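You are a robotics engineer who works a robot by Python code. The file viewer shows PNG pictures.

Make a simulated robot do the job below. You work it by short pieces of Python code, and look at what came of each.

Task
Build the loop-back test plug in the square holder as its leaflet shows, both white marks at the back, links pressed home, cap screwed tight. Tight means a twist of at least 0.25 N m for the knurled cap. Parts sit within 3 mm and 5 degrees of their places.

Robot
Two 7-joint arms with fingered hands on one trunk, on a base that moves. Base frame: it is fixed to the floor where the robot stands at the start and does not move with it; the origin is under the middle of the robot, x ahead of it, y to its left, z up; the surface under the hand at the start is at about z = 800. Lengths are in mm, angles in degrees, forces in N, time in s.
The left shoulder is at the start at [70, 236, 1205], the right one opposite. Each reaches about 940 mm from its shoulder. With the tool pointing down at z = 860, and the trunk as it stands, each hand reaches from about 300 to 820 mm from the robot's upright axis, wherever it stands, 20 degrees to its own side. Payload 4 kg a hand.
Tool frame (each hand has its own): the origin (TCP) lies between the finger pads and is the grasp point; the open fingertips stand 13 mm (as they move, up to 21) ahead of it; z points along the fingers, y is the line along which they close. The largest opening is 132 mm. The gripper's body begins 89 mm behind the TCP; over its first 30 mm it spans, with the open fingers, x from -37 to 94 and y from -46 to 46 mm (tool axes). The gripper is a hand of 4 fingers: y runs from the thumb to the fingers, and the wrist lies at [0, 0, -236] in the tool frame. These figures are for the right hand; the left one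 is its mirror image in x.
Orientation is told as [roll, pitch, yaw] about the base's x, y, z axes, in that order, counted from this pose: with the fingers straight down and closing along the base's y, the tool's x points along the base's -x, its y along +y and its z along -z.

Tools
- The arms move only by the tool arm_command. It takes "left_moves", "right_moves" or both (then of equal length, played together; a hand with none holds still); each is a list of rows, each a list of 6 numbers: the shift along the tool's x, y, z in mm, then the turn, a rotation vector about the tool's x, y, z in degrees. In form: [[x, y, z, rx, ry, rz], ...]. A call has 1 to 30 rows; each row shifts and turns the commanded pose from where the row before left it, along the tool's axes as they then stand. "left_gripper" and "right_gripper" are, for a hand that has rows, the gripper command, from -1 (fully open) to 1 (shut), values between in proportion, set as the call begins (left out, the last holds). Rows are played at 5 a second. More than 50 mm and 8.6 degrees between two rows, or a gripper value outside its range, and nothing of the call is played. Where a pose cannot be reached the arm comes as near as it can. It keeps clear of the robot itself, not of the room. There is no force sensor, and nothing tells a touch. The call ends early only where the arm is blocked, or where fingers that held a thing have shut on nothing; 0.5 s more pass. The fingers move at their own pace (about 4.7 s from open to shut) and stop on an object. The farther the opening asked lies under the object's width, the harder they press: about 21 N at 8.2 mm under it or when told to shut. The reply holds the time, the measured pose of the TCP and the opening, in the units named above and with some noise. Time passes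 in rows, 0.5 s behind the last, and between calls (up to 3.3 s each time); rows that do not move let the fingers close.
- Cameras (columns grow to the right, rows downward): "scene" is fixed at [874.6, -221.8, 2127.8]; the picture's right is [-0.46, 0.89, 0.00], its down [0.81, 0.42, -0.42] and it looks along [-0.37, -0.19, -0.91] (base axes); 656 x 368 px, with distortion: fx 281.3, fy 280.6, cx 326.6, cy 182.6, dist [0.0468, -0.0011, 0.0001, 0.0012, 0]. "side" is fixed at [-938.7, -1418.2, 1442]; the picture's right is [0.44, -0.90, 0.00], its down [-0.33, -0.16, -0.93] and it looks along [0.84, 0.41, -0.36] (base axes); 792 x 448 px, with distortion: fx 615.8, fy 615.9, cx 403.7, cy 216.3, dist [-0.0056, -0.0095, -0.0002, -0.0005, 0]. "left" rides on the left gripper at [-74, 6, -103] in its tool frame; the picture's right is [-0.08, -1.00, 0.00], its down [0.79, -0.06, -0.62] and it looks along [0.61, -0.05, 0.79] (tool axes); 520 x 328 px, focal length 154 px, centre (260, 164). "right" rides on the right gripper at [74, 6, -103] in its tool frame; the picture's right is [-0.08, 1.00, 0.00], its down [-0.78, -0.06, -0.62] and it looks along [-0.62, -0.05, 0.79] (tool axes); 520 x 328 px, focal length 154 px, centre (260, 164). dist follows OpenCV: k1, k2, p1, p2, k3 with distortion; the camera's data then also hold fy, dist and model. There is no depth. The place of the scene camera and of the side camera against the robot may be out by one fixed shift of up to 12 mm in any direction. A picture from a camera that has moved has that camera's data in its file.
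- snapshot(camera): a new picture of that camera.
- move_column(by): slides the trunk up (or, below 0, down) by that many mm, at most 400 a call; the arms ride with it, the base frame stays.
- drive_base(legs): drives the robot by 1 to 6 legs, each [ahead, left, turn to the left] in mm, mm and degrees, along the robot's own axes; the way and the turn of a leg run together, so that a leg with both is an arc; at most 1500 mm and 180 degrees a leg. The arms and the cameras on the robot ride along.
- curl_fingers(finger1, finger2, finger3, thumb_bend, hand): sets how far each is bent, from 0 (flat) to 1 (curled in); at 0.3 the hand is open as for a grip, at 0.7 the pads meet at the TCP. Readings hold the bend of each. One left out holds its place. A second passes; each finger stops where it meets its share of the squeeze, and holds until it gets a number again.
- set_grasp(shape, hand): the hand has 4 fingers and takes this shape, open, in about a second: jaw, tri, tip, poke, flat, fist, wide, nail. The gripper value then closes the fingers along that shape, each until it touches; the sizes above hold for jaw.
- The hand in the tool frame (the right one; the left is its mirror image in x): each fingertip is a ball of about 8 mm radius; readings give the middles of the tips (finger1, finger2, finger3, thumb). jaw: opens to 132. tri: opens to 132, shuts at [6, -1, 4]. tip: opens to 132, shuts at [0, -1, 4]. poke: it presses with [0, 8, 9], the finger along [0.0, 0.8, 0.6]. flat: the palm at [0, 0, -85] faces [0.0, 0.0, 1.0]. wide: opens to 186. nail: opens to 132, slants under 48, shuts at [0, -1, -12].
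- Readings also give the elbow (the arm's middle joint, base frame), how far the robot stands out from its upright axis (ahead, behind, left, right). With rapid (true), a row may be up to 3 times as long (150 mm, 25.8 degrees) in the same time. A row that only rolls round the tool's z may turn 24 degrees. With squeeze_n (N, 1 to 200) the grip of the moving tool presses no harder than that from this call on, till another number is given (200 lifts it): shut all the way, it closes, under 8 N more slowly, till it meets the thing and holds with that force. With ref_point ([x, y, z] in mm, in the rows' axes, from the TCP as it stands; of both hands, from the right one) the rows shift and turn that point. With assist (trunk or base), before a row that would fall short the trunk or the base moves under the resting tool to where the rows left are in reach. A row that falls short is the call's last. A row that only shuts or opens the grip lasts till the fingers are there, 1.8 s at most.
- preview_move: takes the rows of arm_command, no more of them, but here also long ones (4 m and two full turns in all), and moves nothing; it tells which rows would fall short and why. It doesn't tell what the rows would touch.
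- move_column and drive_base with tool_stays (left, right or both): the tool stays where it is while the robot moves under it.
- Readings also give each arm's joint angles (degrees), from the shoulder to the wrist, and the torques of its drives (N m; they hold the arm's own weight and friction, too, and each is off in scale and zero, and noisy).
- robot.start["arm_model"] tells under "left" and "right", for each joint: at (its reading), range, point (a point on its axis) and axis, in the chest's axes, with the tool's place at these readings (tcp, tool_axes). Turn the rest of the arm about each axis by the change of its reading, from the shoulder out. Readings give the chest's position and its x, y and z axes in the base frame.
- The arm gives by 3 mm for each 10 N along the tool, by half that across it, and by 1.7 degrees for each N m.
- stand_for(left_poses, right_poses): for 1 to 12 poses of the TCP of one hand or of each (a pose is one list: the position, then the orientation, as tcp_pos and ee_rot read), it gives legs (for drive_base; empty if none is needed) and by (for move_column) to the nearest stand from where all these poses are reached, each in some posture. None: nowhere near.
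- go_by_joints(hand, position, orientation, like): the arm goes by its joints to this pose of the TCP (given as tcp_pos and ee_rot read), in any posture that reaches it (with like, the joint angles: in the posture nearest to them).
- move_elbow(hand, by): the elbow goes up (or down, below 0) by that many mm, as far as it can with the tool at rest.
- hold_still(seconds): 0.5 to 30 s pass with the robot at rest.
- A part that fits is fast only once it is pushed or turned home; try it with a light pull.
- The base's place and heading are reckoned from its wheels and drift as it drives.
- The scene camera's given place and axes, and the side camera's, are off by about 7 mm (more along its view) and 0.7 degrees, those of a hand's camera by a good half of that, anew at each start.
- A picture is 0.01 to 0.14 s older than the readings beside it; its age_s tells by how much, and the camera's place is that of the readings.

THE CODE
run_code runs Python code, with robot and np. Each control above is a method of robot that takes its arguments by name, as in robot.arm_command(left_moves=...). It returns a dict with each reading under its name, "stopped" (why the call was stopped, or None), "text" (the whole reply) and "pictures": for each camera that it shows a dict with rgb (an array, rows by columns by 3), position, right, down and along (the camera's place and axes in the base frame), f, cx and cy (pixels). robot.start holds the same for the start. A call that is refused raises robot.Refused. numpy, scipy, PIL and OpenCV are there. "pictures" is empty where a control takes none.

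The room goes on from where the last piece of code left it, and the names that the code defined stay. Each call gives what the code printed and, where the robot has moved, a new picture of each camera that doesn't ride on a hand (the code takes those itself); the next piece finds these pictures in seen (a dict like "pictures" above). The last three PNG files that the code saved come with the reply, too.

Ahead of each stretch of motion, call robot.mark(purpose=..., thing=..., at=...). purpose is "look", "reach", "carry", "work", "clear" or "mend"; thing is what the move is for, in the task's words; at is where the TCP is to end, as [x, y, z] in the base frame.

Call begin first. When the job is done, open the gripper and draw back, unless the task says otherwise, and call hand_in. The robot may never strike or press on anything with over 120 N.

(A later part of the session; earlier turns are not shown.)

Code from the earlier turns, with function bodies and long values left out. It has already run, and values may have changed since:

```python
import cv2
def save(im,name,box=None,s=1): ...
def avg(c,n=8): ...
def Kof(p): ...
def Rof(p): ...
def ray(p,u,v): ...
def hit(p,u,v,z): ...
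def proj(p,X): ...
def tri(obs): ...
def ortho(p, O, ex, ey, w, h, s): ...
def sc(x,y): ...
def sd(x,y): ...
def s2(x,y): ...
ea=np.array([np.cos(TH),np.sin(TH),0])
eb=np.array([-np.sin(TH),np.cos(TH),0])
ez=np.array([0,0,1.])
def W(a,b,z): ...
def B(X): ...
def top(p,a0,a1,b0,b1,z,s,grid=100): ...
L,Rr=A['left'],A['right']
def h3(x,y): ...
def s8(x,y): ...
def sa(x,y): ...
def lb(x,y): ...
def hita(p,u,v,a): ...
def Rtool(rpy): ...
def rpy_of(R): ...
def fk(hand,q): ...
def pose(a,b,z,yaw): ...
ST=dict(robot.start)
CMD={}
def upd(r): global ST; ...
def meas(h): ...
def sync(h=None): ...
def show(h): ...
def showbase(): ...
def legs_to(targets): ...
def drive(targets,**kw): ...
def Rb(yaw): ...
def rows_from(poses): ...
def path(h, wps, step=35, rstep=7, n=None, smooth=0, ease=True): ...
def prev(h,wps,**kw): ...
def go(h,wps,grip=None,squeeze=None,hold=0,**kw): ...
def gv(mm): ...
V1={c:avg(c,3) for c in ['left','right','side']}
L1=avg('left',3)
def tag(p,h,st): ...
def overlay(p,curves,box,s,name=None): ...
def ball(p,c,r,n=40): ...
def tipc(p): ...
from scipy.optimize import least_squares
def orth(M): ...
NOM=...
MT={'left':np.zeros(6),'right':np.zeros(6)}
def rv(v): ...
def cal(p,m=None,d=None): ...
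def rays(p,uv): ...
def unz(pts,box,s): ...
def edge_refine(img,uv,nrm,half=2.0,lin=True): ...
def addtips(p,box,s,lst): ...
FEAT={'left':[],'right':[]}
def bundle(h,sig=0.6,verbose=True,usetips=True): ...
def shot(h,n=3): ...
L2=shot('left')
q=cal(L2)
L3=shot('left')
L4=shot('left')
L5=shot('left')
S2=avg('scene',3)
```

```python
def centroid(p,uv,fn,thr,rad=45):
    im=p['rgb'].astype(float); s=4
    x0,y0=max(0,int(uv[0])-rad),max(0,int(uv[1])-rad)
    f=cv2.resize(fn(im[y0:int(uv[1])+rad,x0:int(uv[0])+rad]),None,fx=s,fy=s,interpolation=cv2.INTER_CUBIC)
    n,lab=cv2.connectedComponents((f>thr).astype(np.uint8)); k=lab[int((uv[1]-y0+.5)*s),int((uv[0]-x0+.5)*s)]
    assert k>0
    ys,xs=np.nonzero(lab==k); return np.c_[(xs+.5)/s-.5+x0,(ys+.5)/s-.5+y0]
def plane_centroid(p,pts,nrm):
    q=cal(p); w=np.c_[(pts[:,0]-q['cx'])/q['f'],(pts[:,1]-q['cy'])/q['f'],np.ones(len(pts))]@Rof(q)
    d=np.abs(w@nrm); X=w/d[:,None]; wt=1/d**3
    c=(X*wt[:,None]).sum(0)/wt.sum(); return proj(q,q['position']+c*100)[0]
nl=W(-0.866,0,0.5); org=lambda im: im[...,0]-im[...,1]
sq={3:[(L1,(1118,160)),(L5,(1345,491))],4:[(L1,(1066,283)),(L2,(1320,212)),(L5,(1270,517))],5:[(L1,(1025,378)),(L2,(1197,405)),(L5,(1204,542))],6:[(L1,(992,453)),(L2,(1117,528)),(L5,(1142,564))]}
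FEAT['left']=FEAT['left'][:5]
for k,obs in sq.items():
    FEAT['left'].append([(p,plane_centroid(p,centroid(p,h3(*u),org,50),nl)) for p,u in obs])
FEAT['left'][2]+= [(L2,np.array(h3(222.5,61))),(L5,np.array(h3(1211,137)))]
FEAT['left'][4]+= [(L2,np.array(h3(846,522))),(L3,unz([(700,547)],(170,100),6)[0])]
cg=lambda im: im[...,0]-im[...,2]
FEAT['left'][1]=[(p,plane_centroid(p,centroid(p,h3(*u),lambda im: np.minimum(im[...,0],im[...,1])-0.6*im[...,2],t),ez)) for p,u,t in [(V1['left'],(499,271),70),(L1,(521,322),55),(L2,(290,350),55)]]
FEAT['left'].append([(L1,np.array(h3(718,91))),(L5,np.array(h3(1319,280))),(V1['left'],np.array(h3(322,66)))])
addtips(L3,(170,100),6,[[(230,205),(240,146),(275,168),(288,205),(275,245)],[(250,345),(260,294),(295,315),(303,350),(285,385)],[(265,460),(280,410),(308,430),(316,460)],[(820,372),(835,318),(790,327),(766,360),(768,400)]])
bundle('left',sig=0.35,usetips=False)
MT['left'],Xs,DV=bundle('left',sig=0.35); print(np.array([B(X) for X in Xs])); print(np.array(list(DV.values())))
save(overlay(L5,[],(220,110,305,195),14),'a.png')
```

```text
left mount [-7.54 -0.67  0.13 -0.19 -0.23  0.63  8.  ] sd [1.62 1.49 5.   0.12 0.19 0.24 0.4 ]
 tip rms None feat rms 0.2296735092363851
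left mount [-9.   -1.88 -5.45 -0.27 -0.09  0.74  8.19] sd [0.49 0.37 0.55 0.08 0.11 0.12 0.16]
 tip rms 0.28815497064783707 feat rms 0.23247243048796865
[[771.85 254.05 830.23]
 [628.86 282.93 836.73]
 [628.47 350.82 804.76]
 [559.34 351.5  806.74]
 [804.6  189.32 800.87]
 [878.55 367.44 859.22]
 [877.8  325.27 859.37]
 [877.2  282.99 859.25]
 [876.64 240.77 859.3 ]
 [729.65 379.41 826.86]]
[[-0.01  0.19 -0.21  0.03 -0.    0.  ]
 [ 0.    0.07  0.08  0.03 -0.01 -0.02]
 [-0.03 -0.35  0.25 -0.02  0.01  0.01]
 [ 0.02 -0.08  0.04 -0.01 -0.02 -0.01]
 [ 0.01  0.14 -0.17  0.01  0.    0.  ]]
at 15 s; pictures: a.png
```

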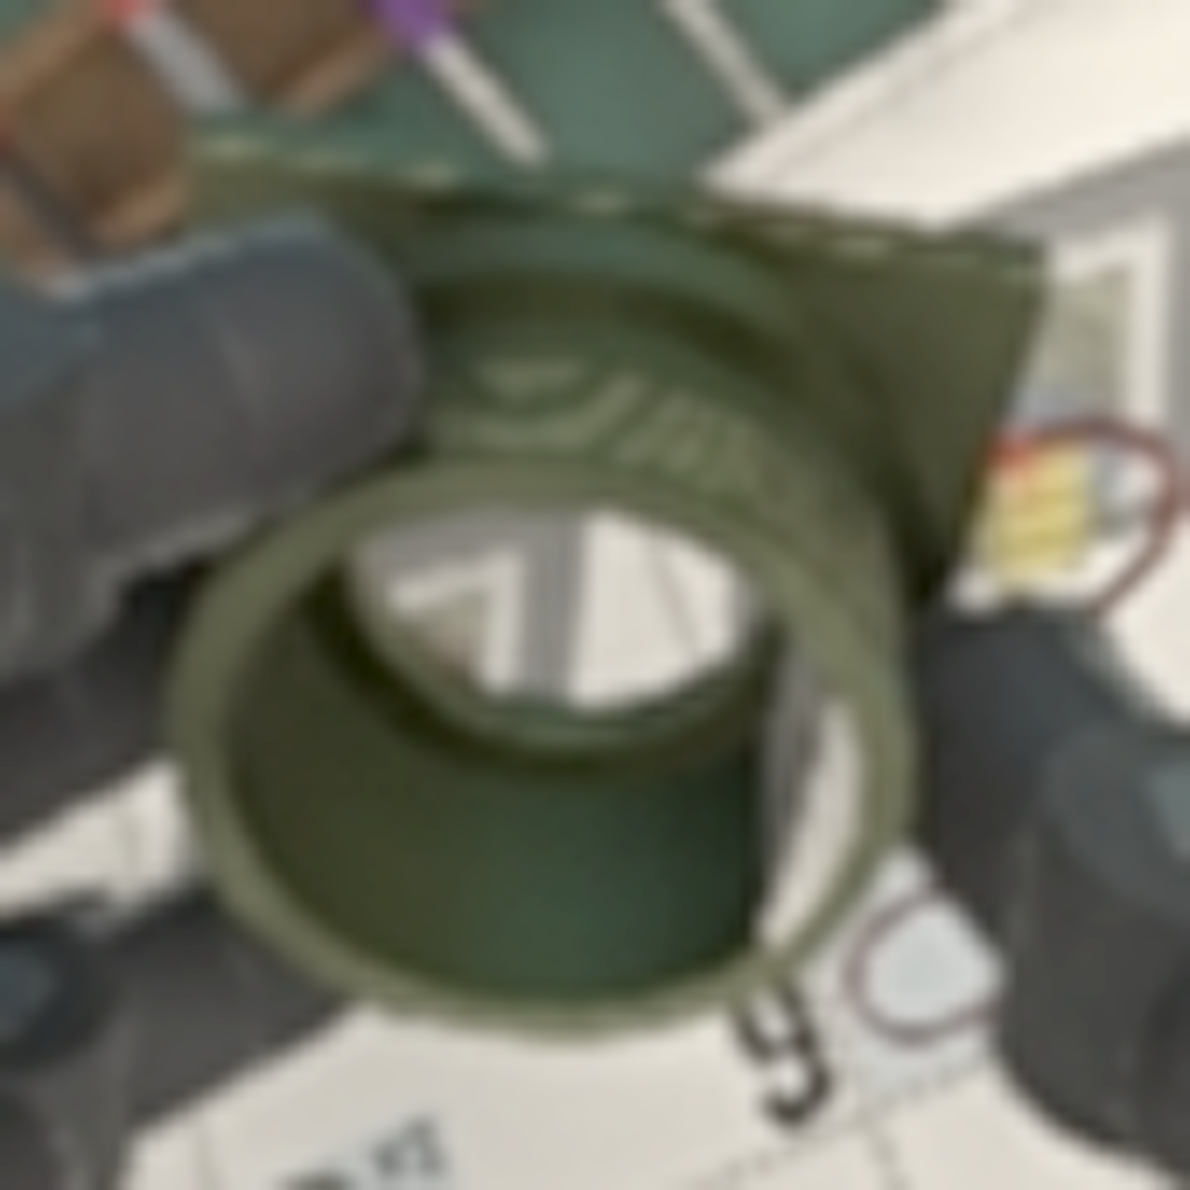

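```python
RB=np.array([ea,eb,ez]).T
def arc(r,z,a0,a1,n=None,c=(0,0)):
    n=n or max(3,int(abs(a1-a0)/7)); t=np.radians(np.linspace(a0,a1,n)); return np.c_[c[0]+r*np.cos(t),c[1]+r*np.sin(t),np.full(n,z)]
def seg(p0,p1,n=8): return np.linspace(np.array(p0,float),np.array(p1,float),n)
def Robj(P): return rv([P.get('ra',0),P.get('rb',0),0])@rv([0,0,P.get('yaw',0)])
def place(P,c): return (c@Robj(P).T+np.array([P['a'],P['b'],P['z']]))@RB.T
def efit(P,free,views,halves=(3,2,1.2),prior=None,minst=2.5,verbose=True,chan=None):
    # views: list of (calibrated picture, fn(P)->list of curves in object frame)
    P=dict(P); P0=dict(P)
    for half in halves:
        obs=[]
        for p,fn in views:
            o=[]; img=p['rgb'] if chan is None else chan(p['rgb'].astype(float))
            for c in fn(P):
                uv=proj(p,place(P,c)); t=np.gradient(uv,axis=0); n=np.c_[t[:,1],-t[:,0]]; n/=np.linalg.norm(n,axis=1)[:,None]
                u2,st=edge_refine(img,uv,n,half); o.append((u2,n,st>minst))
            obs.append(o)
        def res(x):
            Q=dict(P); Q.update(zip(free,x)); r=[]
            for (p,fn),o in zip(views,obs):
                for c,(u2,n,ok) in zip(fn(Q),o): r.append(((proj(p,place(Q,c))-u2)*n).sum(1)[ok]/0.3)
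            if prior: r.append([(Q[k]-v[0])/v[1] for k,v in prior.items()])
            return np.concatenate(r)
        s=least_squares(res,[P[k] for k in free],loss='cauchy',f_scale=2.0*half); P.update(zip(free,s.x))
    sd_=np.sqrt(np.diag(np.linalg.pinv(s.jac.T@s.jac)))
    if verbose: print(' '.join(f'{k}={P[k]:.2f}({e:.2f})' for k,e in zip(free,sd_)),'n',len(s.fun),'med px %.2f'%(np.median(np.abs(s.fun))*0.3))
    return P
def ov(p,P,fn,s=10,m=12,size=None):
    cs=[place(P,c) for c in fn(P)]; uv=proj(p,np.vstack(cs)); lo=np.maximum(uv.min(0)-m,0).astype(int); hi=(uv.max(0)+m).astype(int)
    if size: c=((lo+hi)//2); lo=np.clip(c-size//2,0,np.array(p['rgb'].shape[1::-1])-size); hi=lo+size
    return overlay(p,cs,(lo[0],lo[1],hi[0],hi[1]),s)
def shell_free(P):
    w,t,H=P['w'],P['t'],P['H']
    return [arc(P['ri'],H,45,315),arc(P['ro'],H,225,315),seg([-w+3,w,0],[w-3,w,0],10),seg([w,w-7,t],[w,2,t]),seg([-w,w-8,t],[-w,2,t])]
SH=dict(a=769.3,b=253.5,z=800,yaw=-3.5,w=28,t=4,H=31,ri=19.5,ro=23)
SH=efit(SH,['a','b','yaw','w','H','ri','ro','z'],[(cal(p,None,DV[id(p)]),shell_free) for p in (L1,L2,L3)],halves=(2,1.2,1.2),prior={'z':(800,0.7)})
def shell_hand(P):
    w,t,H=P['w'],P['t'],P['H']
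    return [arc(P['ri'],H,55,315),arc(P['ro'],H,140,350),seg([-w+3,w,0],[w-3,w,0],14),seg([w,w-3,t],[w,5,t])]
def intool(p,P):
    X=RB@np.array([P['a'],P['b'],P['z']]); Ro=RB@Robj(P)
    return p['Rt'].T@(X-p['tcp']),p['Rt'].T@Ro
def fromtool(p,T,P):
    X=B(p['tcp']+p['Rt']@T[0]); Ro=RB.T@p['Rt']@T[1]; zc=Ro[:,2]; ax=np.cross(ez,zc); ang=np.degrees(np.arcsin(np.linalg.norm(ax))); v=ax/max(np.linalg.norm(ax),1e-9)*ang
    Ry=rv(v).T@Ro; Q=dict(P); Q.update(a=X[0],b=X[1],z=X[2],ra=v[0],rb=v[1],yaw=np.degrees(np.arctan2(Ry[1,0],Ry[0,0]))); return Q
POSE=['a','b','z','yaw','ra','rb']
P3=efit(dict(SH,ra=0,rb=0),POSE,[(cal(L3),shell_free)],halves=(1.5,1.2))
P4=efit(dict(P3),POSE,[(cal(L4),shell_hand)],halves=(2,1.5,1.2))
P5=fromtool(L5,intool(L4,P4),SH)
# coarse start from hand-picked points
def coarse(p,P,free,pts):
    def res(x):
        Q=dict(P);Q.update(zip(free,x)); return np.concatenate([proj(p,place(Q,np.array([X],float)))[0]-uv for X,uv in pts]+[0.02*(x-np.array([P[k] for k in free]))])
    s=least_squares(res,[P[k] for k in free]); Q=dict(P);Q.update(zip(free,s.x)); return Q
u=unz([(1048,242),(188,122),(545,752)],(220,110),14)
P5=coarse(cal(L5),P5,POSE,[((SH['w'],SH['w'],0),u[0]),((-SH['w'],SH['w'],0),u[1]),((0,0,SH['H']),u[2]+[0,1.5])])
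P5=efit(P5,POSE,[(cal(L5),shell_hand)],halves=(2,1.5,1.2))
print(intool(L4,P4)[0],intool(L5,P5)[0])
save(np.hstack([ov(cal(L3),P3,shell_free,9,size=84),ov(cal(L5),P5,shell_hand,9,size=84)]),'a.png')
q=cal(L5)
for n,u in [('f2',(368,160)),('f2b',(370,176)),('f1',(405,340)),('f3',(174,95)),('f4',(255,305)),('shelf',(222,468))]: print(n,B(hit(q,*h3(*u),0)))
print(B(tri([(q,*h3(236,452)),(cal(L),*lb(745,420))])[0]),B(tri([(q,*h3(97,175)),(cal(L),*lb(282,478))])[0]))
```

```text
a=768.99(0.05) b=255.06(0.23) yaw=-4.34(0.21) w=27.51(0.10) H=29.09(0.21) ri=19.10(0.06) ro=22.66(0.13) z=803.62(0.44) n 208 med px 0.21
a=768.80(0.11) b=254.74(0.17) z=803.73(0.18) yaw=-4.17(0.35) ra=-0.27(0.21) rb=-0.33(0.27) n 73 med px 0.11
a=769.81(0.12) b=254.24(0.19) z=804.02(0.18) yaw=-5.27(0.41) ra=-0.53(0.22) rb=-1.73(0.31) n 88 med px 0.15
a=557.64(0.21) b=122.59(0.12) z=984.35(0.23) yaw=43.67(0.42) ra=-7.20(0.34) rb=-7.20(0.33) n 74 med px 0.35
[-0.99 -1.17 22.48] [-2.01 -0.4  17.44]
f2 [  48.55 -508.38    0.  ]
f2b [  63.28 -532.11    0.  ]
f1 [ 272.31 -806.24    0.  ]
f3 [-209.32 -694.68    0.  ]
f4 [   22.56 -1006.28     0.  ]
shelf [  144.12 -1625.72     0.  ]
[ 300.57 -781.71  485.57] [ 138.88 -362.84  590.23]
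at 15 s; pictures: a.png
```

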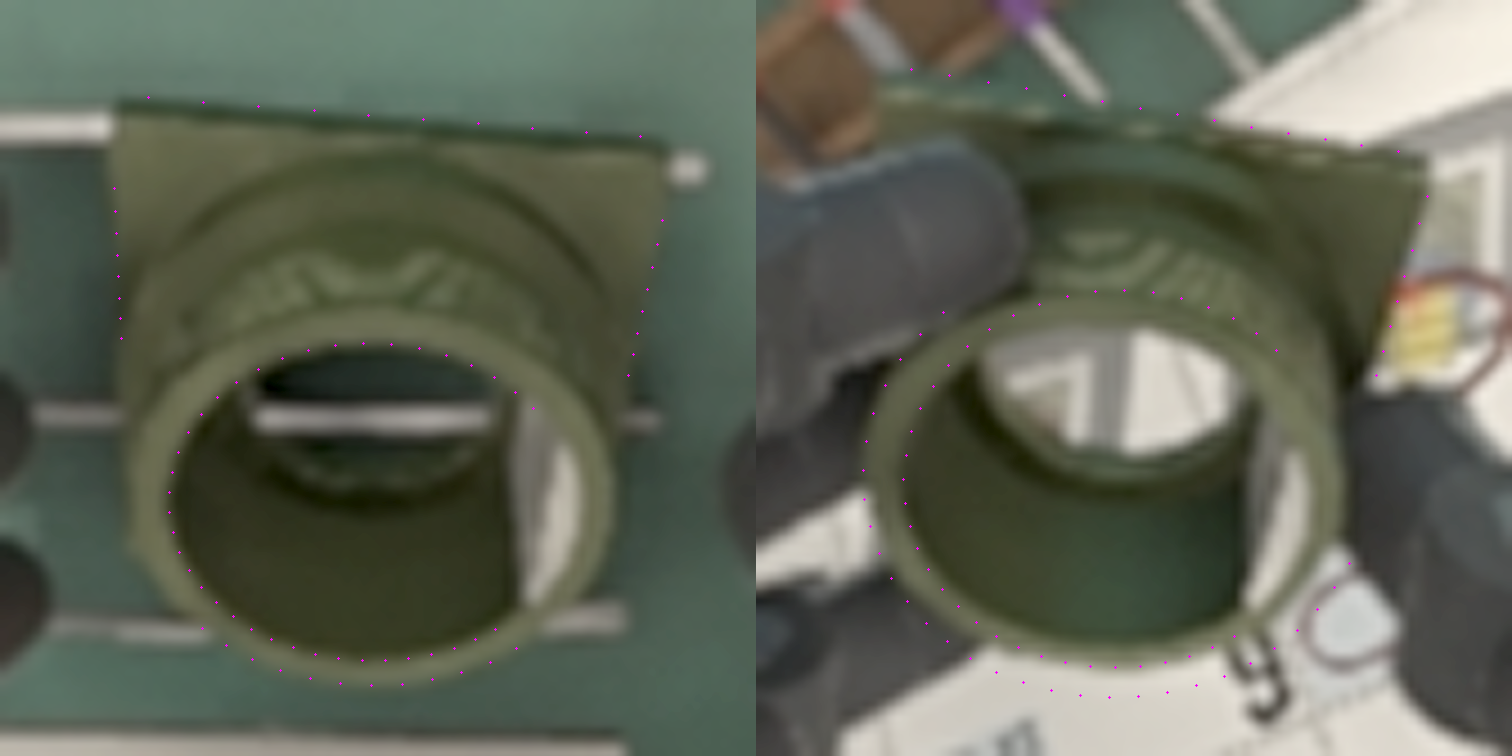

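```python
def pfit(p,P,free,fn,pts,prior=None):
    # pts[i]: image points that lie on curve i of fn(P)
    def res(x):
        Q=dict(P);Q.update(zip(free,x)); r=[]
        for c,uv in zip(fn(Q),pts):
            if len(uv)==0: continue
            q=proj(p,place(Q,c))
            if len(q)==1: r.append((q-uv).ravel()); continue
            A_=q[:-1];d=q[1:]-A_
            for u in uv:
                t=np.clip(((u-A_)*d).sum(1)/(d*d).sum(1),0,1); e=u-A_-t[:,None]*d; i=np.argmin((e*e).sum(1))
                r.append([(e[i,0]*d[i,1]-e[i,1]*d[i,0])/np.linalg.norm(d[i])])
        r.append(0.005*(x-np.array([P[k] for k in free])))
        if prior: r.append([0.3*(Q[k]-v[0])/v[1] for k,v in prior.items()])
        return np.concatenate(r)
    s=least_squares(res,[P[k] for k in free]); Q=dict(P);Q.update(zip(free,s.x))
    print('pfit',' '.join(f'{k}={Q[k]:.2f}' for k in free),'rms %.2f'%np.sqrt(np.mean(s.fun**2))); return Q
def shell_all(P):
    w,t,H=P['w'],P['t'],P['H']
    return [arc(P['ri'],H,0,360),arc(P['ro'],H,0,360),seg([-w,w,0],[w,w,0],14),seg([w,w,t],[w,-w,t]),seg([-w,w,t],[-w,-w,t])]
Z=lambda l: unz(l,(220,110),14)
pts=[Z([(520,507),(640,518),(730,560),(400,522),(290,590),(225,700),(235,820),(320,935),(450,990),(580,1003),(720,970)]),
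     Z([(165,730),(185,850),(270,965),(400,1025),(570,1043),(720,1018),(860,920),(917,780),(210,590)]),
     Z([(760,196),(880,213),(1000,233),(300,135),(480,160)]),Z([(1040,310),(1005,420),(965,540)]),Z([(188,165)])]
P5=pfit(cal(L5),P5,POSE,shell_all,pts)
P5=efit(P5,POSE,[(cal(L5),shell_hand)],halves=(1.0,1.0))
T5=intool(L5,P5); print(T5)
save(np.hstack([ov(cal(L4),P4,shell_all,9,size=84),ov(cal(L5),P5,shell_all,9,size=84)]),'a.png')
```

```text
pfit a=559.27 b=122.16 z=978.65 yaw=45.83 ra=0.83 rb=-4.16 rms 0.34
a=558.91(0.19) b=122.61(0.13) z=978.24(0.19) yaw=44.50(0.39) ra=2.46(0.31) rb=-2.99(0.29) n 83 med px 0.14
(array([-1.06, -1.23, 23.55]), array([[ 0.09, -1.  , -0.01],
       [-0.99, -0.09,  0.07],
       [-0.07,  0.  , -1.  ]]))
at 15 s; pictures: a.png
```

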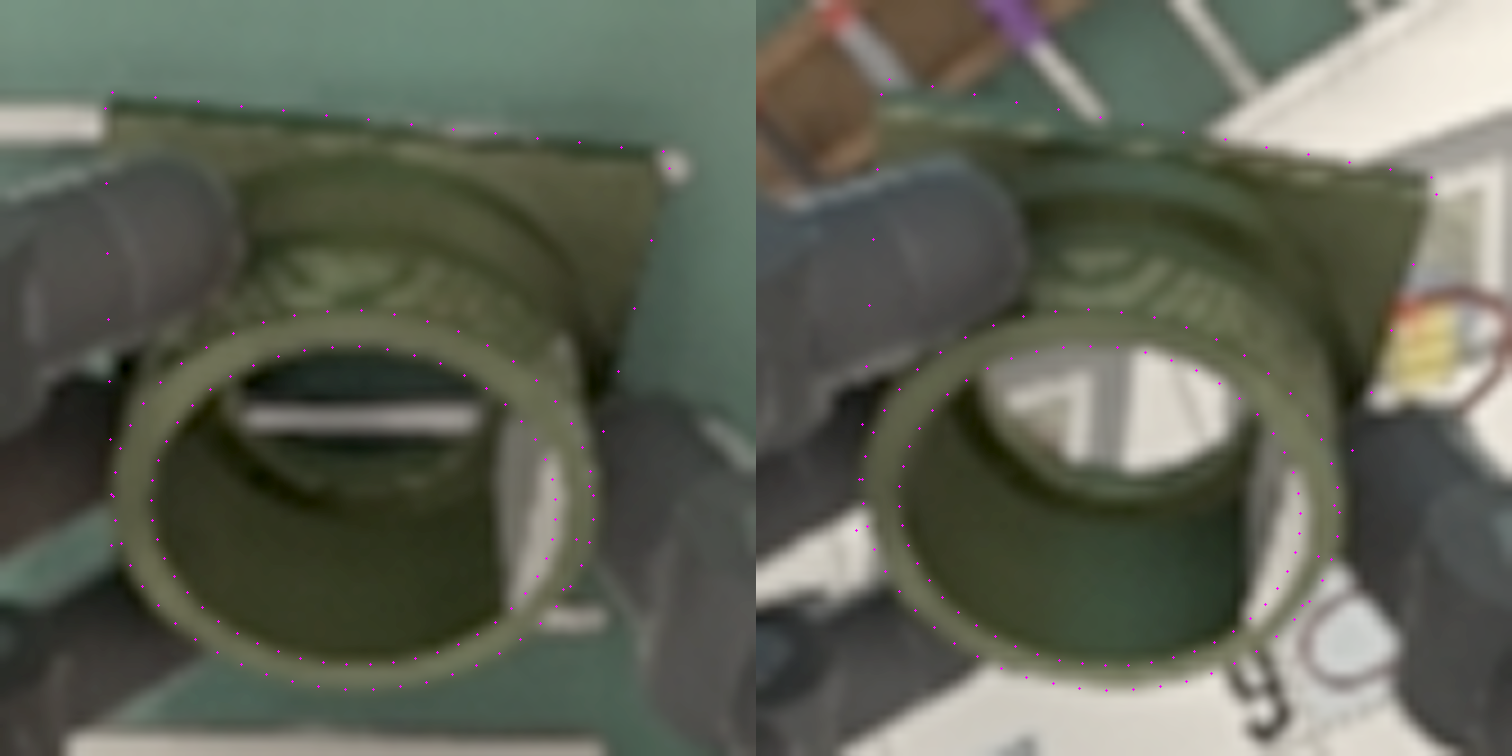

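```python
robot.mark(purpose='carry',thing='plug shell',at=[float(v) for v in W(545,-627,832)])
r=drive([(252,-228,-42)]); show('left'); show('right')
prev('left',[(W(545,-615,900),Rb(95)),(W(545,-627,830),Rb(95))])
L6=shot('left'); R6=shot('right')
save(L6['rgb'],'l.png',s=3); save(R6['rgb'],'r.png',s=3)
save(top(cal(L6),470,760,-720,-400,806,4,20),'b.png')
```

```text
base [ 244.9  -240.08] heading(bench) -43.3 stands out [455.0, 288.0, 403.0, 578.0] trunk [-685.0, 255.0]
left t 18.1 bench [ 553.06 -454.92 1001.2 ] rot [0.1, 0.2, 65.8] gap 33.7 
  q [126.2, 20.8, -105.4, 128.9, -66.8, 24.6, 58.5] tau [14.76, -0.62, 7.17, -6.02, 0.22, -0.07, -0.2] 
  elbow [ 728.41 -234.75 1395.3 ] chest [ 249.7  -242.52 1205.4 ] tips [[-23.1, 17.0, 4.8], [-0.2, 29.0, 4.8], [22.7, 18.3, 4.9], [-0.3, -29.0, 3.3]]
right t 18.1 bench [ 255.06 -821.56 1058.6 ] rot [0.0, 0.1, -64.2] gap 132.0 
  q [-3.9, 131.5, 5.9, 121.1, -66.0, 34.8, 42.5] tau [7.06, 13.76, 4.43, -3.13, 0.18, -0.01, 0.02] 
  elbow [  -5.36 -678.91 1434.3 ] chest [ 249.7  -242.52 1205.4 ] tips [[23.0, 74.3, 4.8], [0.4, 73.3, 4.3], [-23.5, 74.2, 5.1], [0.1, -73.8, 3.9]]
8 every row is in reach
left fingertips at the last pose, as now bent (base frame): [[274.0, -755.0, 825.0], [256.0, -774.0, 825.0], [260.0, -799.0, 825.0], [313.0, -790.0, 827.0]]
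at 18 s; pictures: scene, side, l.png, r.png, b.png
```

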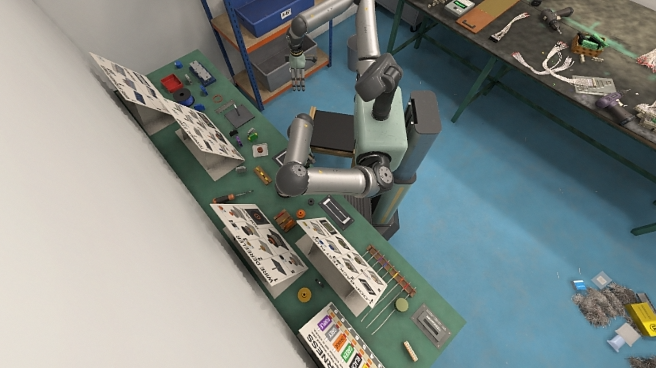

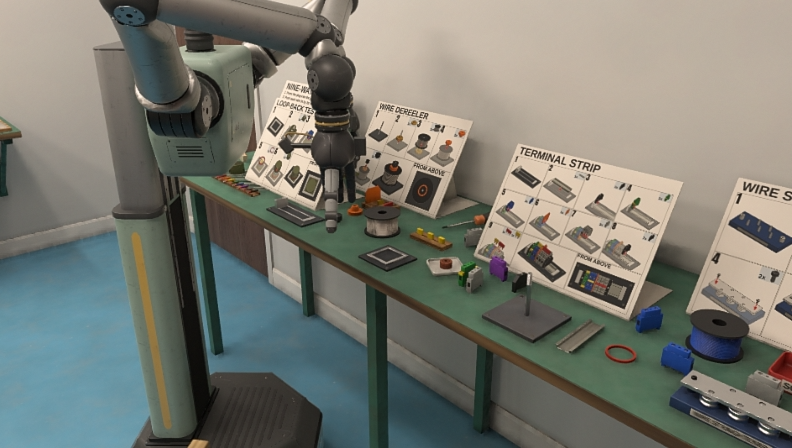

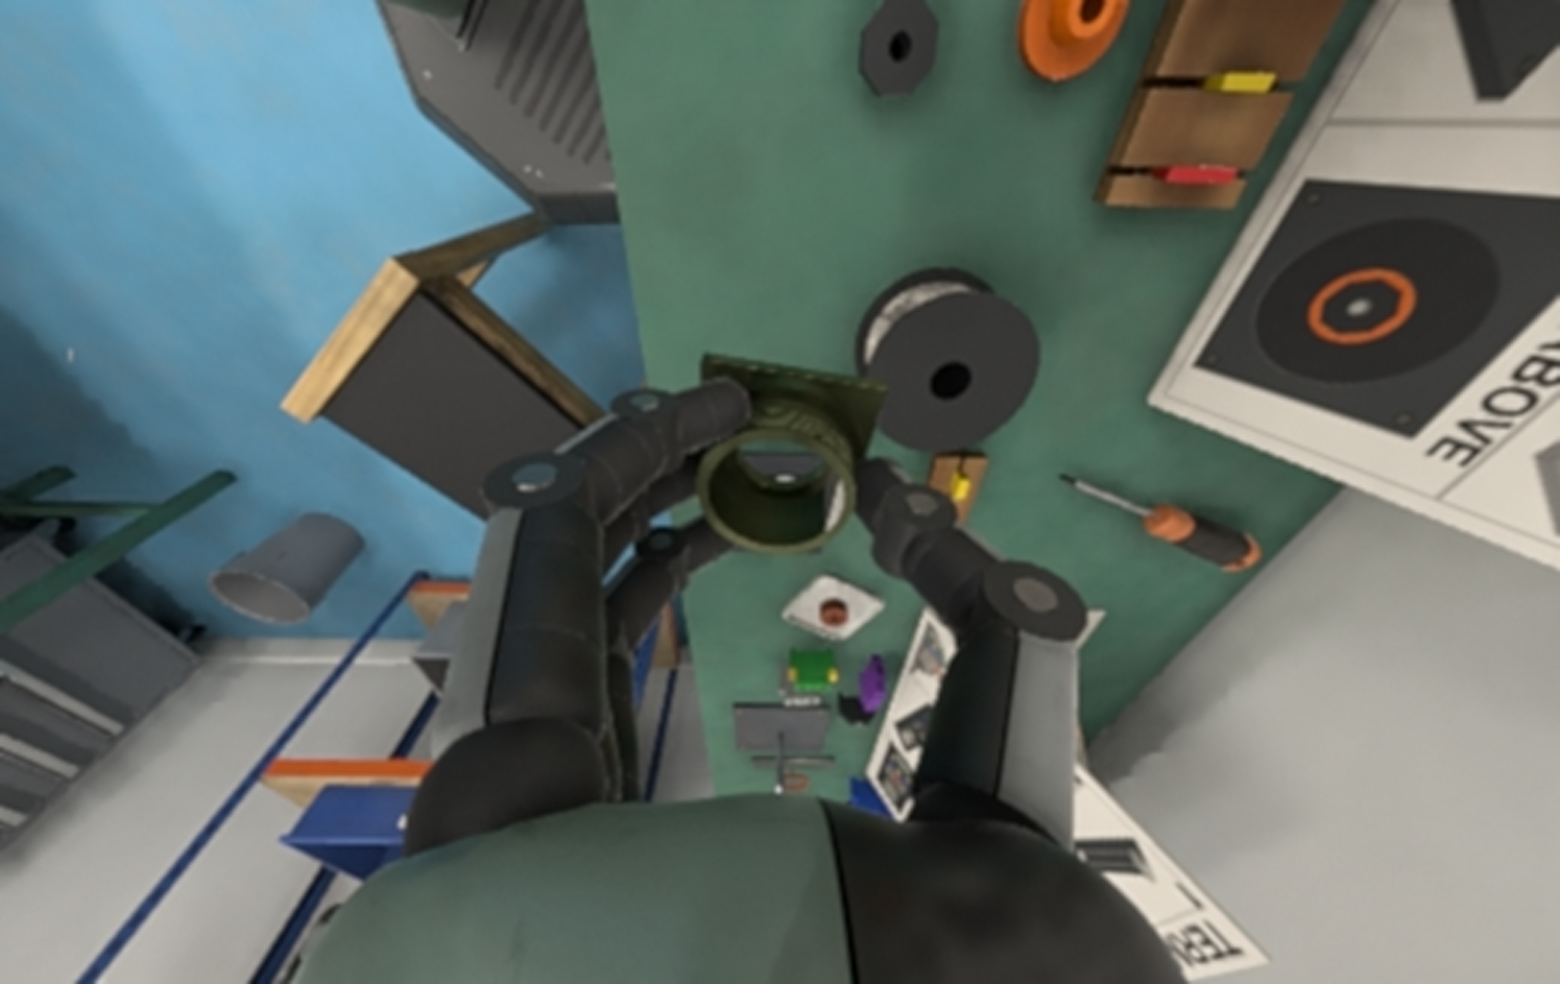

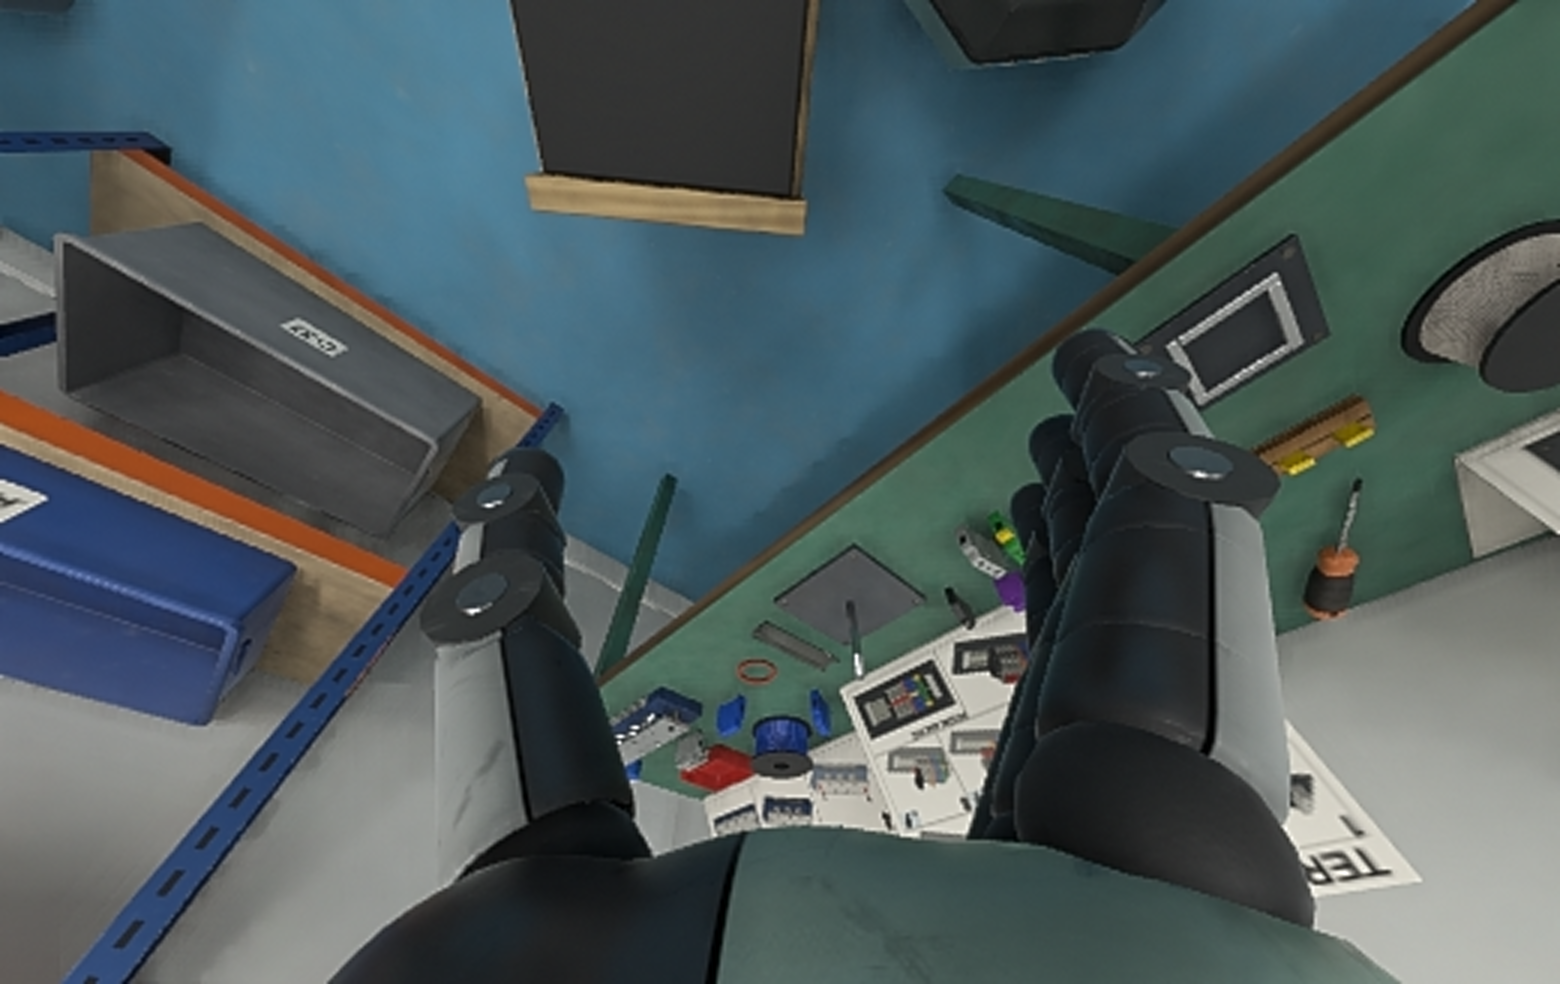

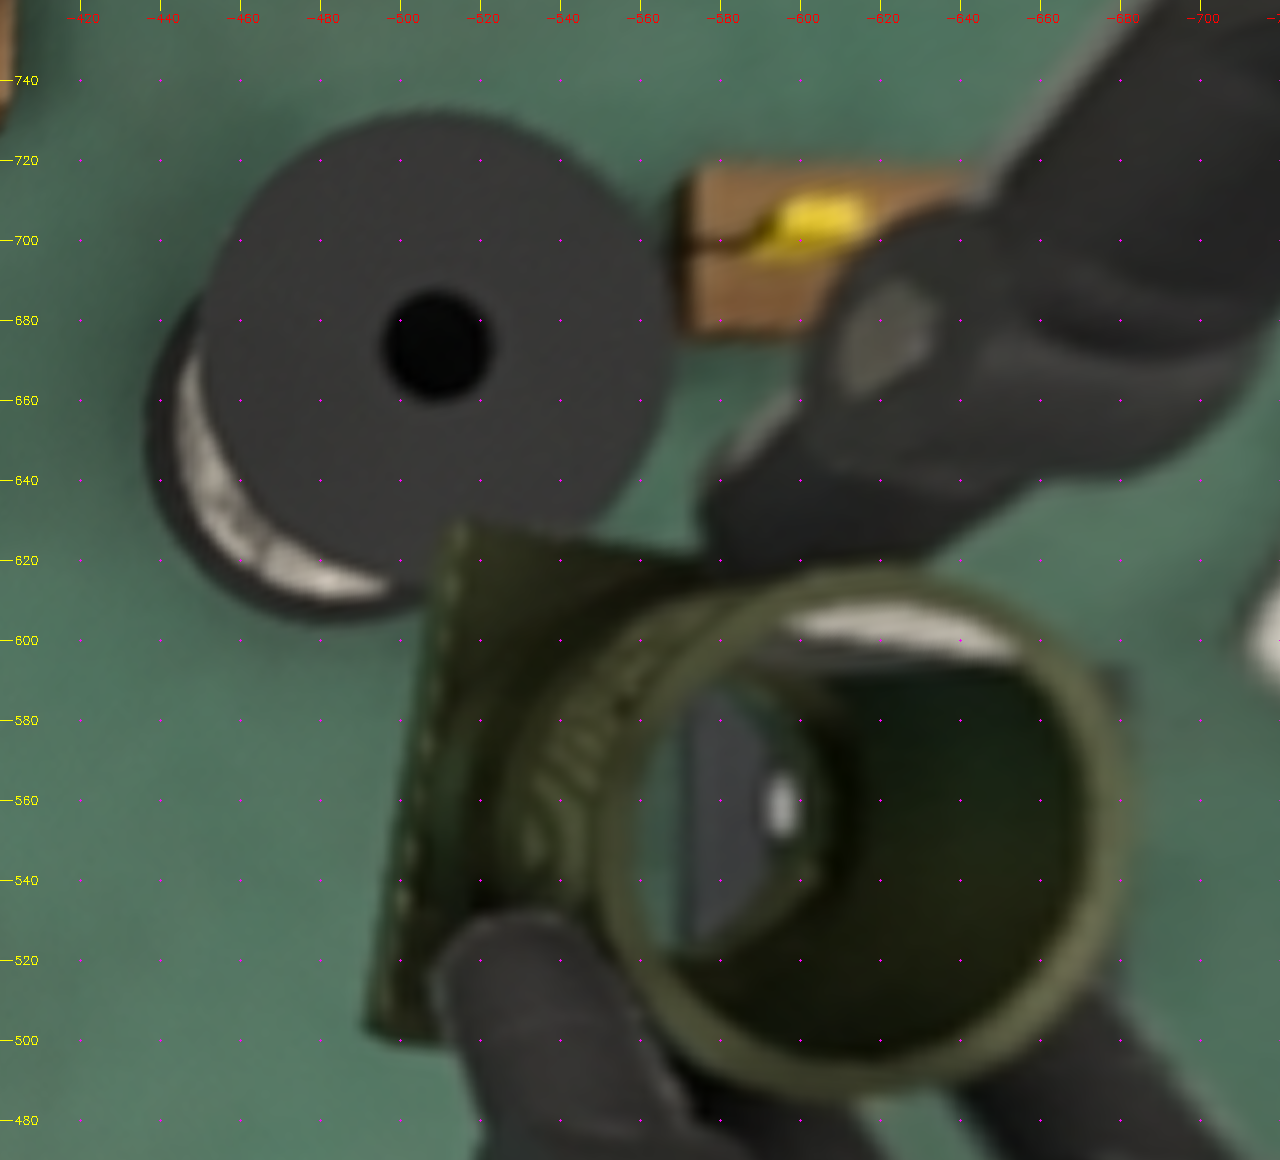

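```python
def shell_hand(P):
    w,t,H=P['w'],P['t'],P['H']
    return [arc(P['ri'],H,55,315),arc(P['ro'],H,140,350),seg([-w+3,w,0],[w-3,w,0],14),seg([w,w-3,t],[w,5,t]),seg([-w,w-1,t],[-w,w-5,t],3)]
P6=efit(fromtool(L6,T5,SH),POSE,[(cal(L6),shell_hand)],halves=(1.2,1.0))
T6=intool(L6,P6); print(T6)
def toolfor(T,a,b,z,yaw=0):
    Rt=RB@rv([0,0,yaw])@T[1].T; return (W(a,b,z)-Rt@T[0],Rt)
r=go('left',[toolfor(T6,544,-630,952)],step=35)
show('left')
L7=shot('left'); R7=shot('right'); D7=avg('side',3)
save(L7['rgb'],'l.png',(170,70,350,200),s=8); save(R7['rgb'],'r.png',s=3)
save(top(cal(L7),480,610,-700,-560,808,8,10),'b.png')
```

```text
a=554.77(0.12) b=-454.09(0.15) z=977.70(0.16) yaw=-7.24(0.32) ra=-0.96(0.22) rb=-4.16(0.31) n 89 med px 0.12
(array([-1.02, -1.66, 23.5 ]), array([[ 0.07, -1.  , -0.01],
       [-0.99, -0.07,  0.07],
       [-0.07,  0.  , -1.  ]]))
err [ 1.8  -1.35  1.85] [ 0.18 -0.17 -0.13]
left t 19.8 bench [ 545.95 -632.56  977.4 ] rot [4.1, -0.7, 72.9] gap 33.7 
  q [118.2, -2.1, -111.6, 88.1, -65.2, 32.0, 48.8] tau [19.59, 4.18, 7.21, -6.26, 0.28, -0.02, -0.19] 
  elbow [ 659.14 -356.78 1359.8 ] chest [ 249.49 -244.21 1206.2 ] tips [[-23.1, 17.0, 4.8], [-0.2, 29.0, 4.8], [22.7, 18.3, 4.9], [-0.3, -29.0, 3.3]]
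at 20 s; pictures: scene, side, l.png, r.png, b.png
```

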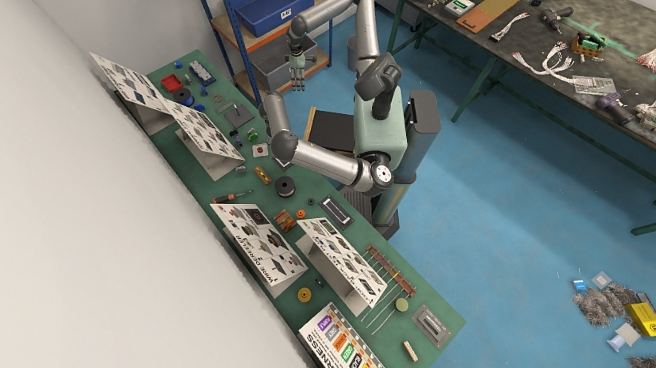

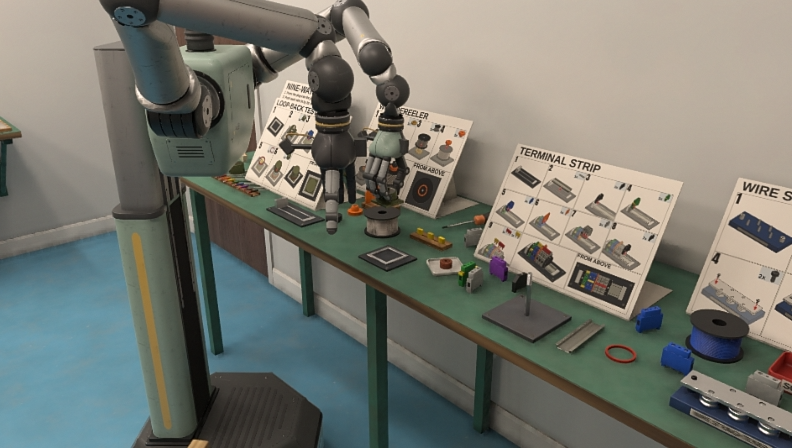

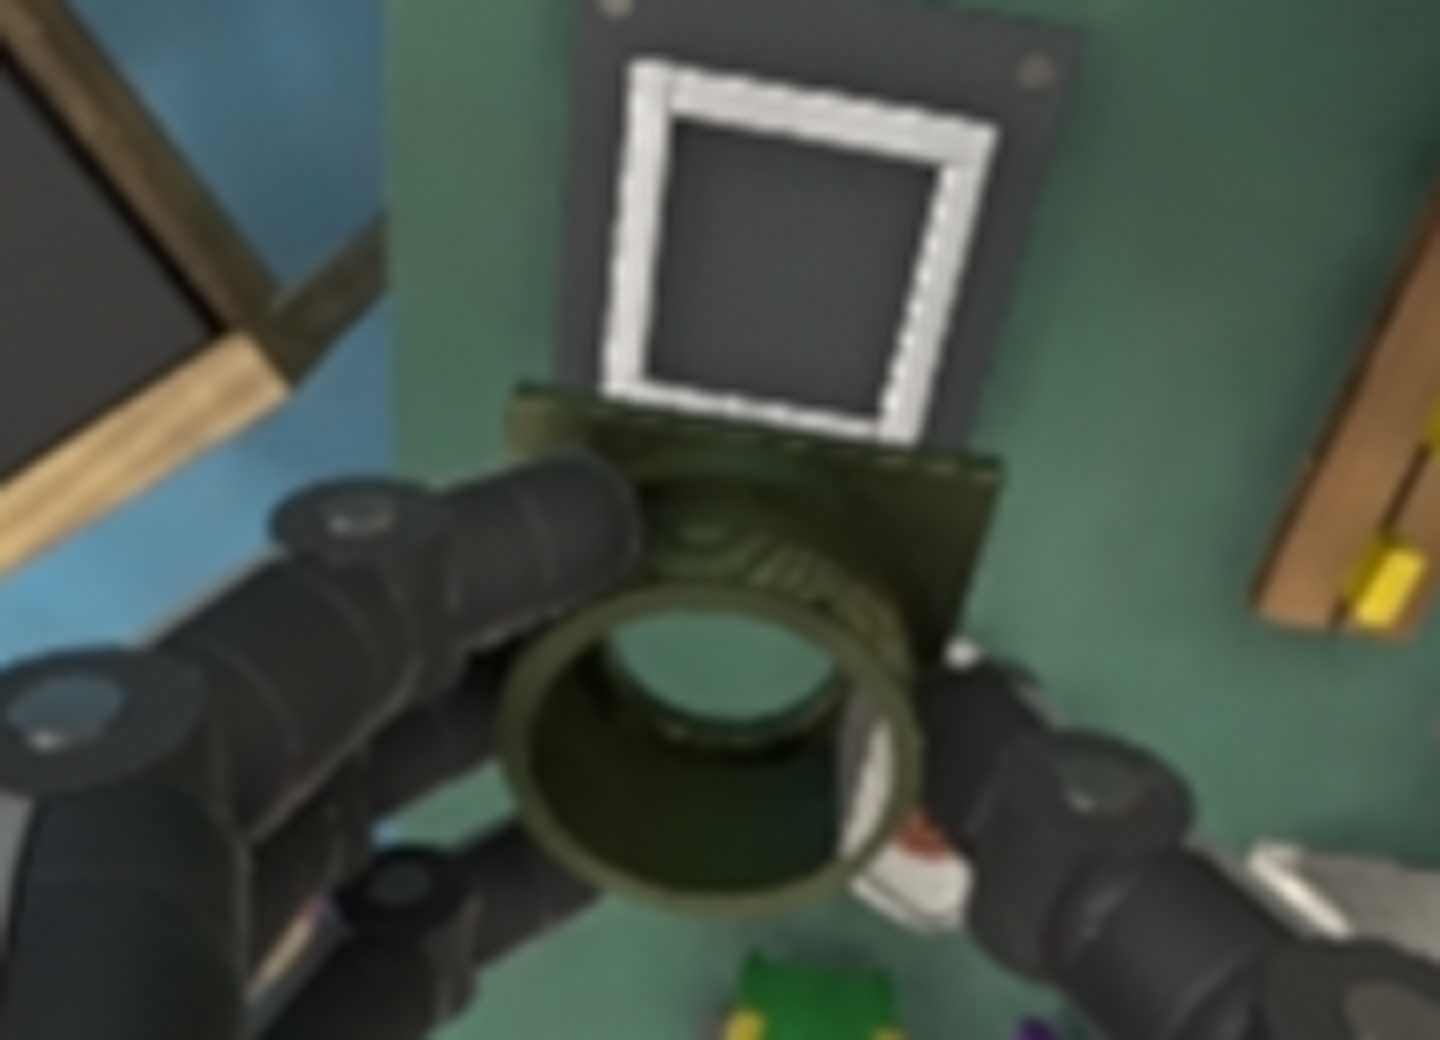

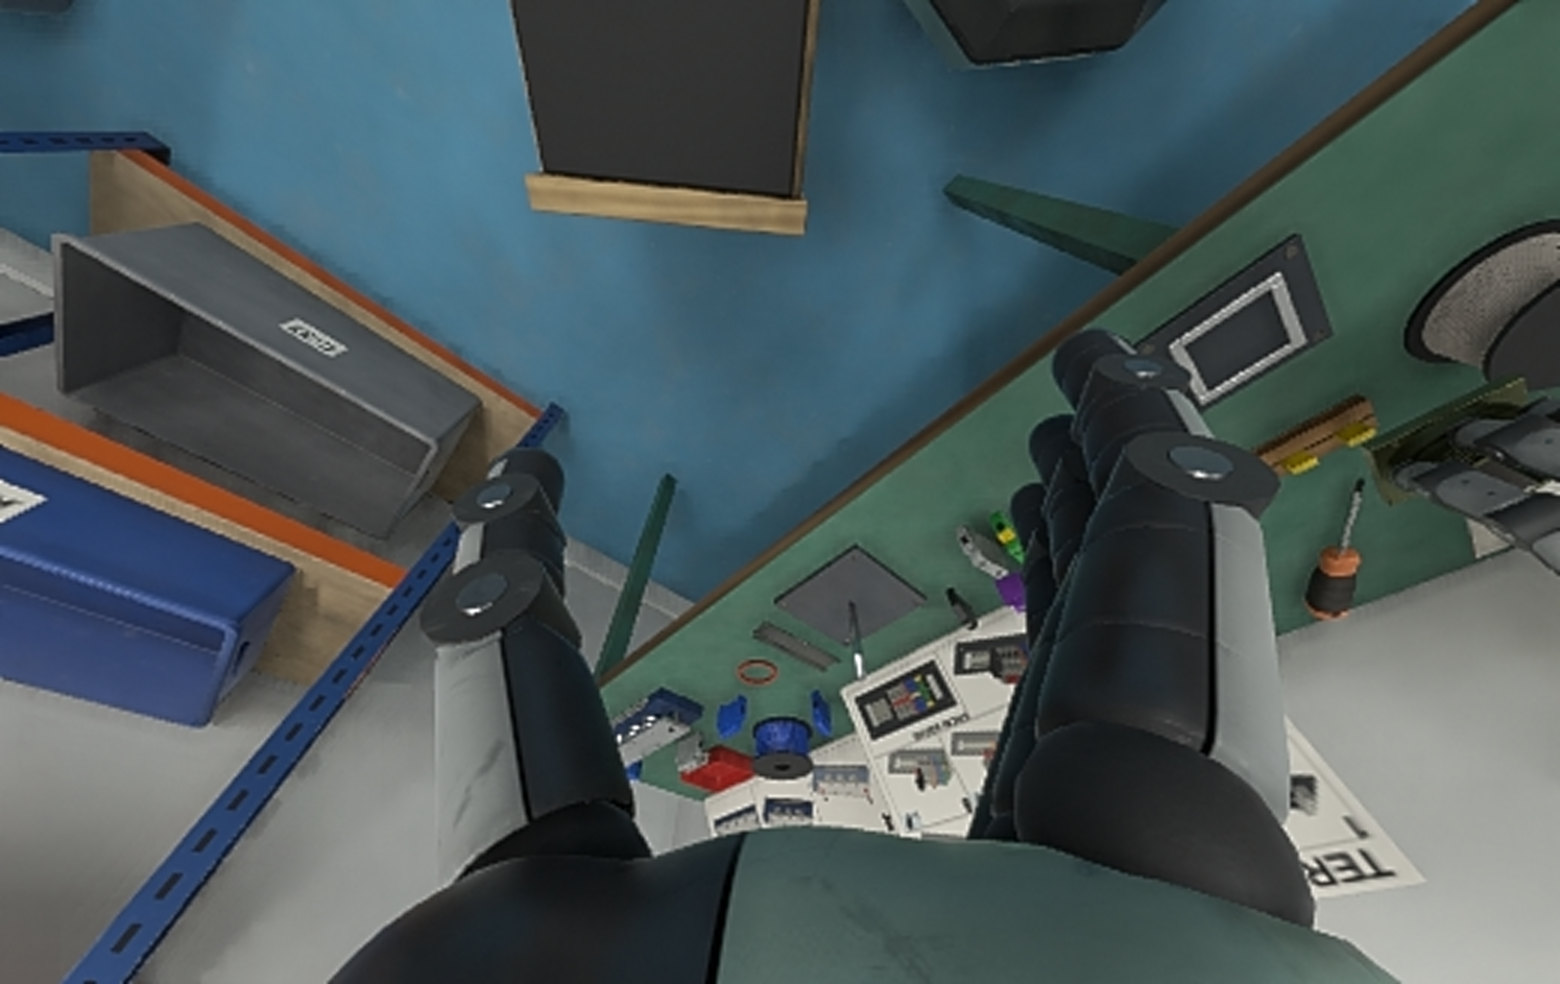

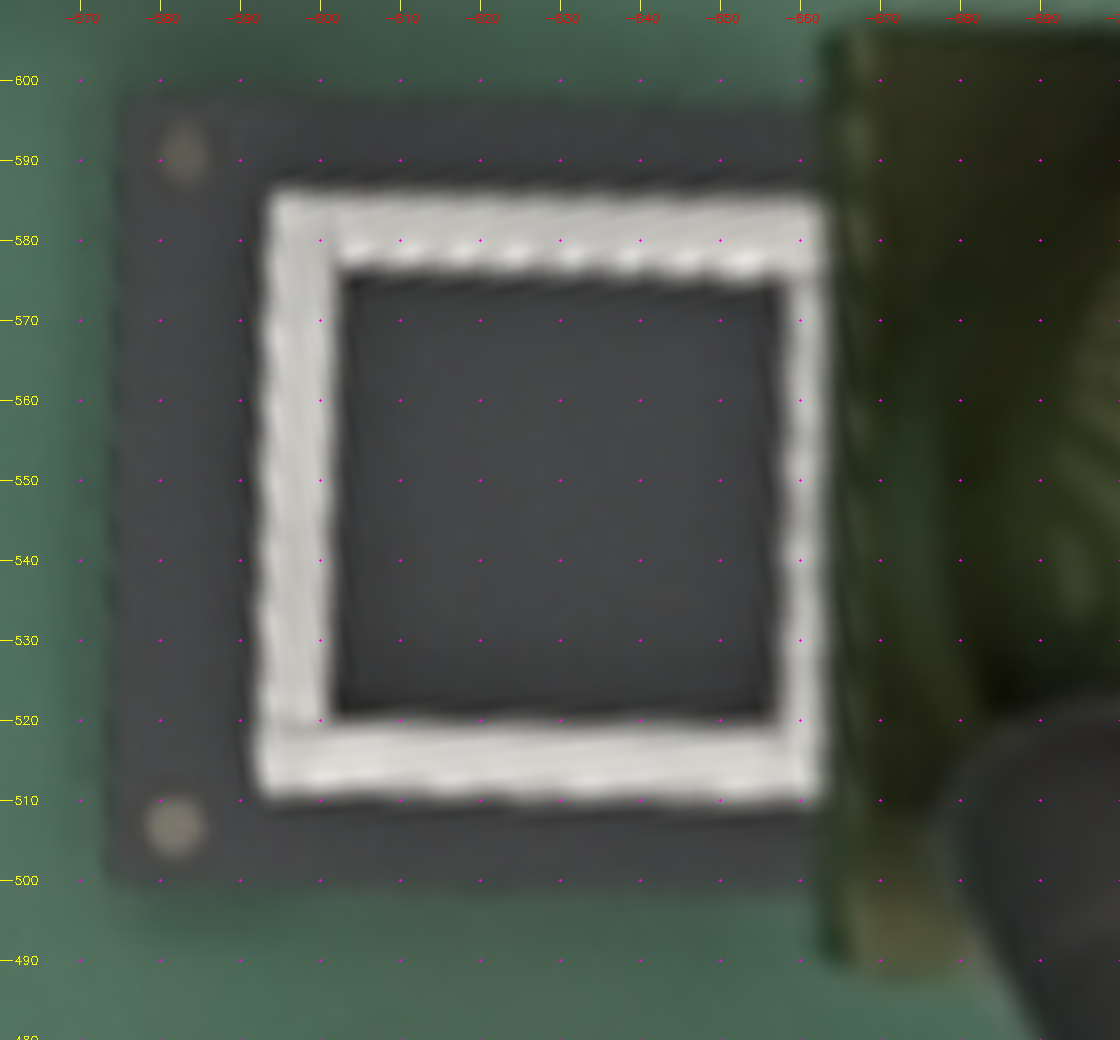

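```python
def sqr(w,z,sides,m=3,n=10):
    o={'L':seg([-w+m,w,z],[w-m,w,z],n),'R':seg([-w+m,-w,z],[w-m,-w,z],n),'B':seg([w,w-m,z],[w,-w+m,z],n),'F':seg([-w,w-m,z],[-w,-w+m,z],n)}
    return [o[s] for s in sides]
def hold7(P): return sqr(P['wo'],P['h'],'BF',8)+sqr(P['wo'],0,'L')+sqr(P['wi'],P['h'],'L')+sqr(P['wi'],0,'BFR')
HO=dict(a=547.5,b=-629.8,z=805,yaw=-1,wo=37,wi=28.5,h=3)
HO=efit(HO,['a','b','yaw','wo','wi'],[(cal(L7),hold7)],halves=(1.5,1))
P7=efit(fromtool(L7,T6,SH),POSE,[(cal(L7),shell_hand)],halves=(1.2,1.0)); T7=intool(L7,P7)
def rel(h,p,tp):
    # command that brings the measured pose of picture p to tool pose tp
    return (CMD[h][0]+tp[0]-p['tcp'],orth(tp[1]@p['Rt'].T@CMD[h][1]))
r=go('left',[rel('left',L7,toolfor(T7,HO['a'],HO['b'],832,HO['yaw']))],step=28)
show('left')
L8=shot('left'); D8=avg('side',3)
save(L8['rgb'],'l.png',(170,70,350,200),s=8)
save(top(cal(L8),480,610,-700,-560,808,8,10),'b.png')
save(D8['rgb'],'a.png',(350,220,430,280),s=14)
```

```text
a=547.83(0.09) b=-630.43(0.10) yaw=-1.01(0.20) wo=37.28(0.11) wi=28.93(0.09) n 70 med px 0.10
a=545.82(0.12) b=-631.53(0.16) z=953.61(0.18) yaw=-0.22(0.33) ra=0.20(0.24) rb=-0.15(0.32) n 91 med px 0.17
err [ 1.92 -0.95 -1.84] [-0.07 -0.26  0.07]
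left t 21.2 bench [ 548.13 -630.98  852.1 ] rot [4.1, -0.3, 72.3] gap 33.7 
  q [106.1, -4.2, -118.8, 86.6, -57.9, 20.6, 48.7] tau [20.22, 2.11, 7.82, -4.67, 0.39, 0.01, -0.18] 
  elbow [ 668.92 -382.81 1287.1 ] chest [ 251.78 -245.15 1204.5 ] tips [[-23.1, 17.0, 4.8], [-0.2, 29.0, 4.8], [22.7, 18.3, 4.9], [-0.3, -29.0, 3.3]]
at 21 s; pictures: scene, side, l.png, b.png, a.png
```

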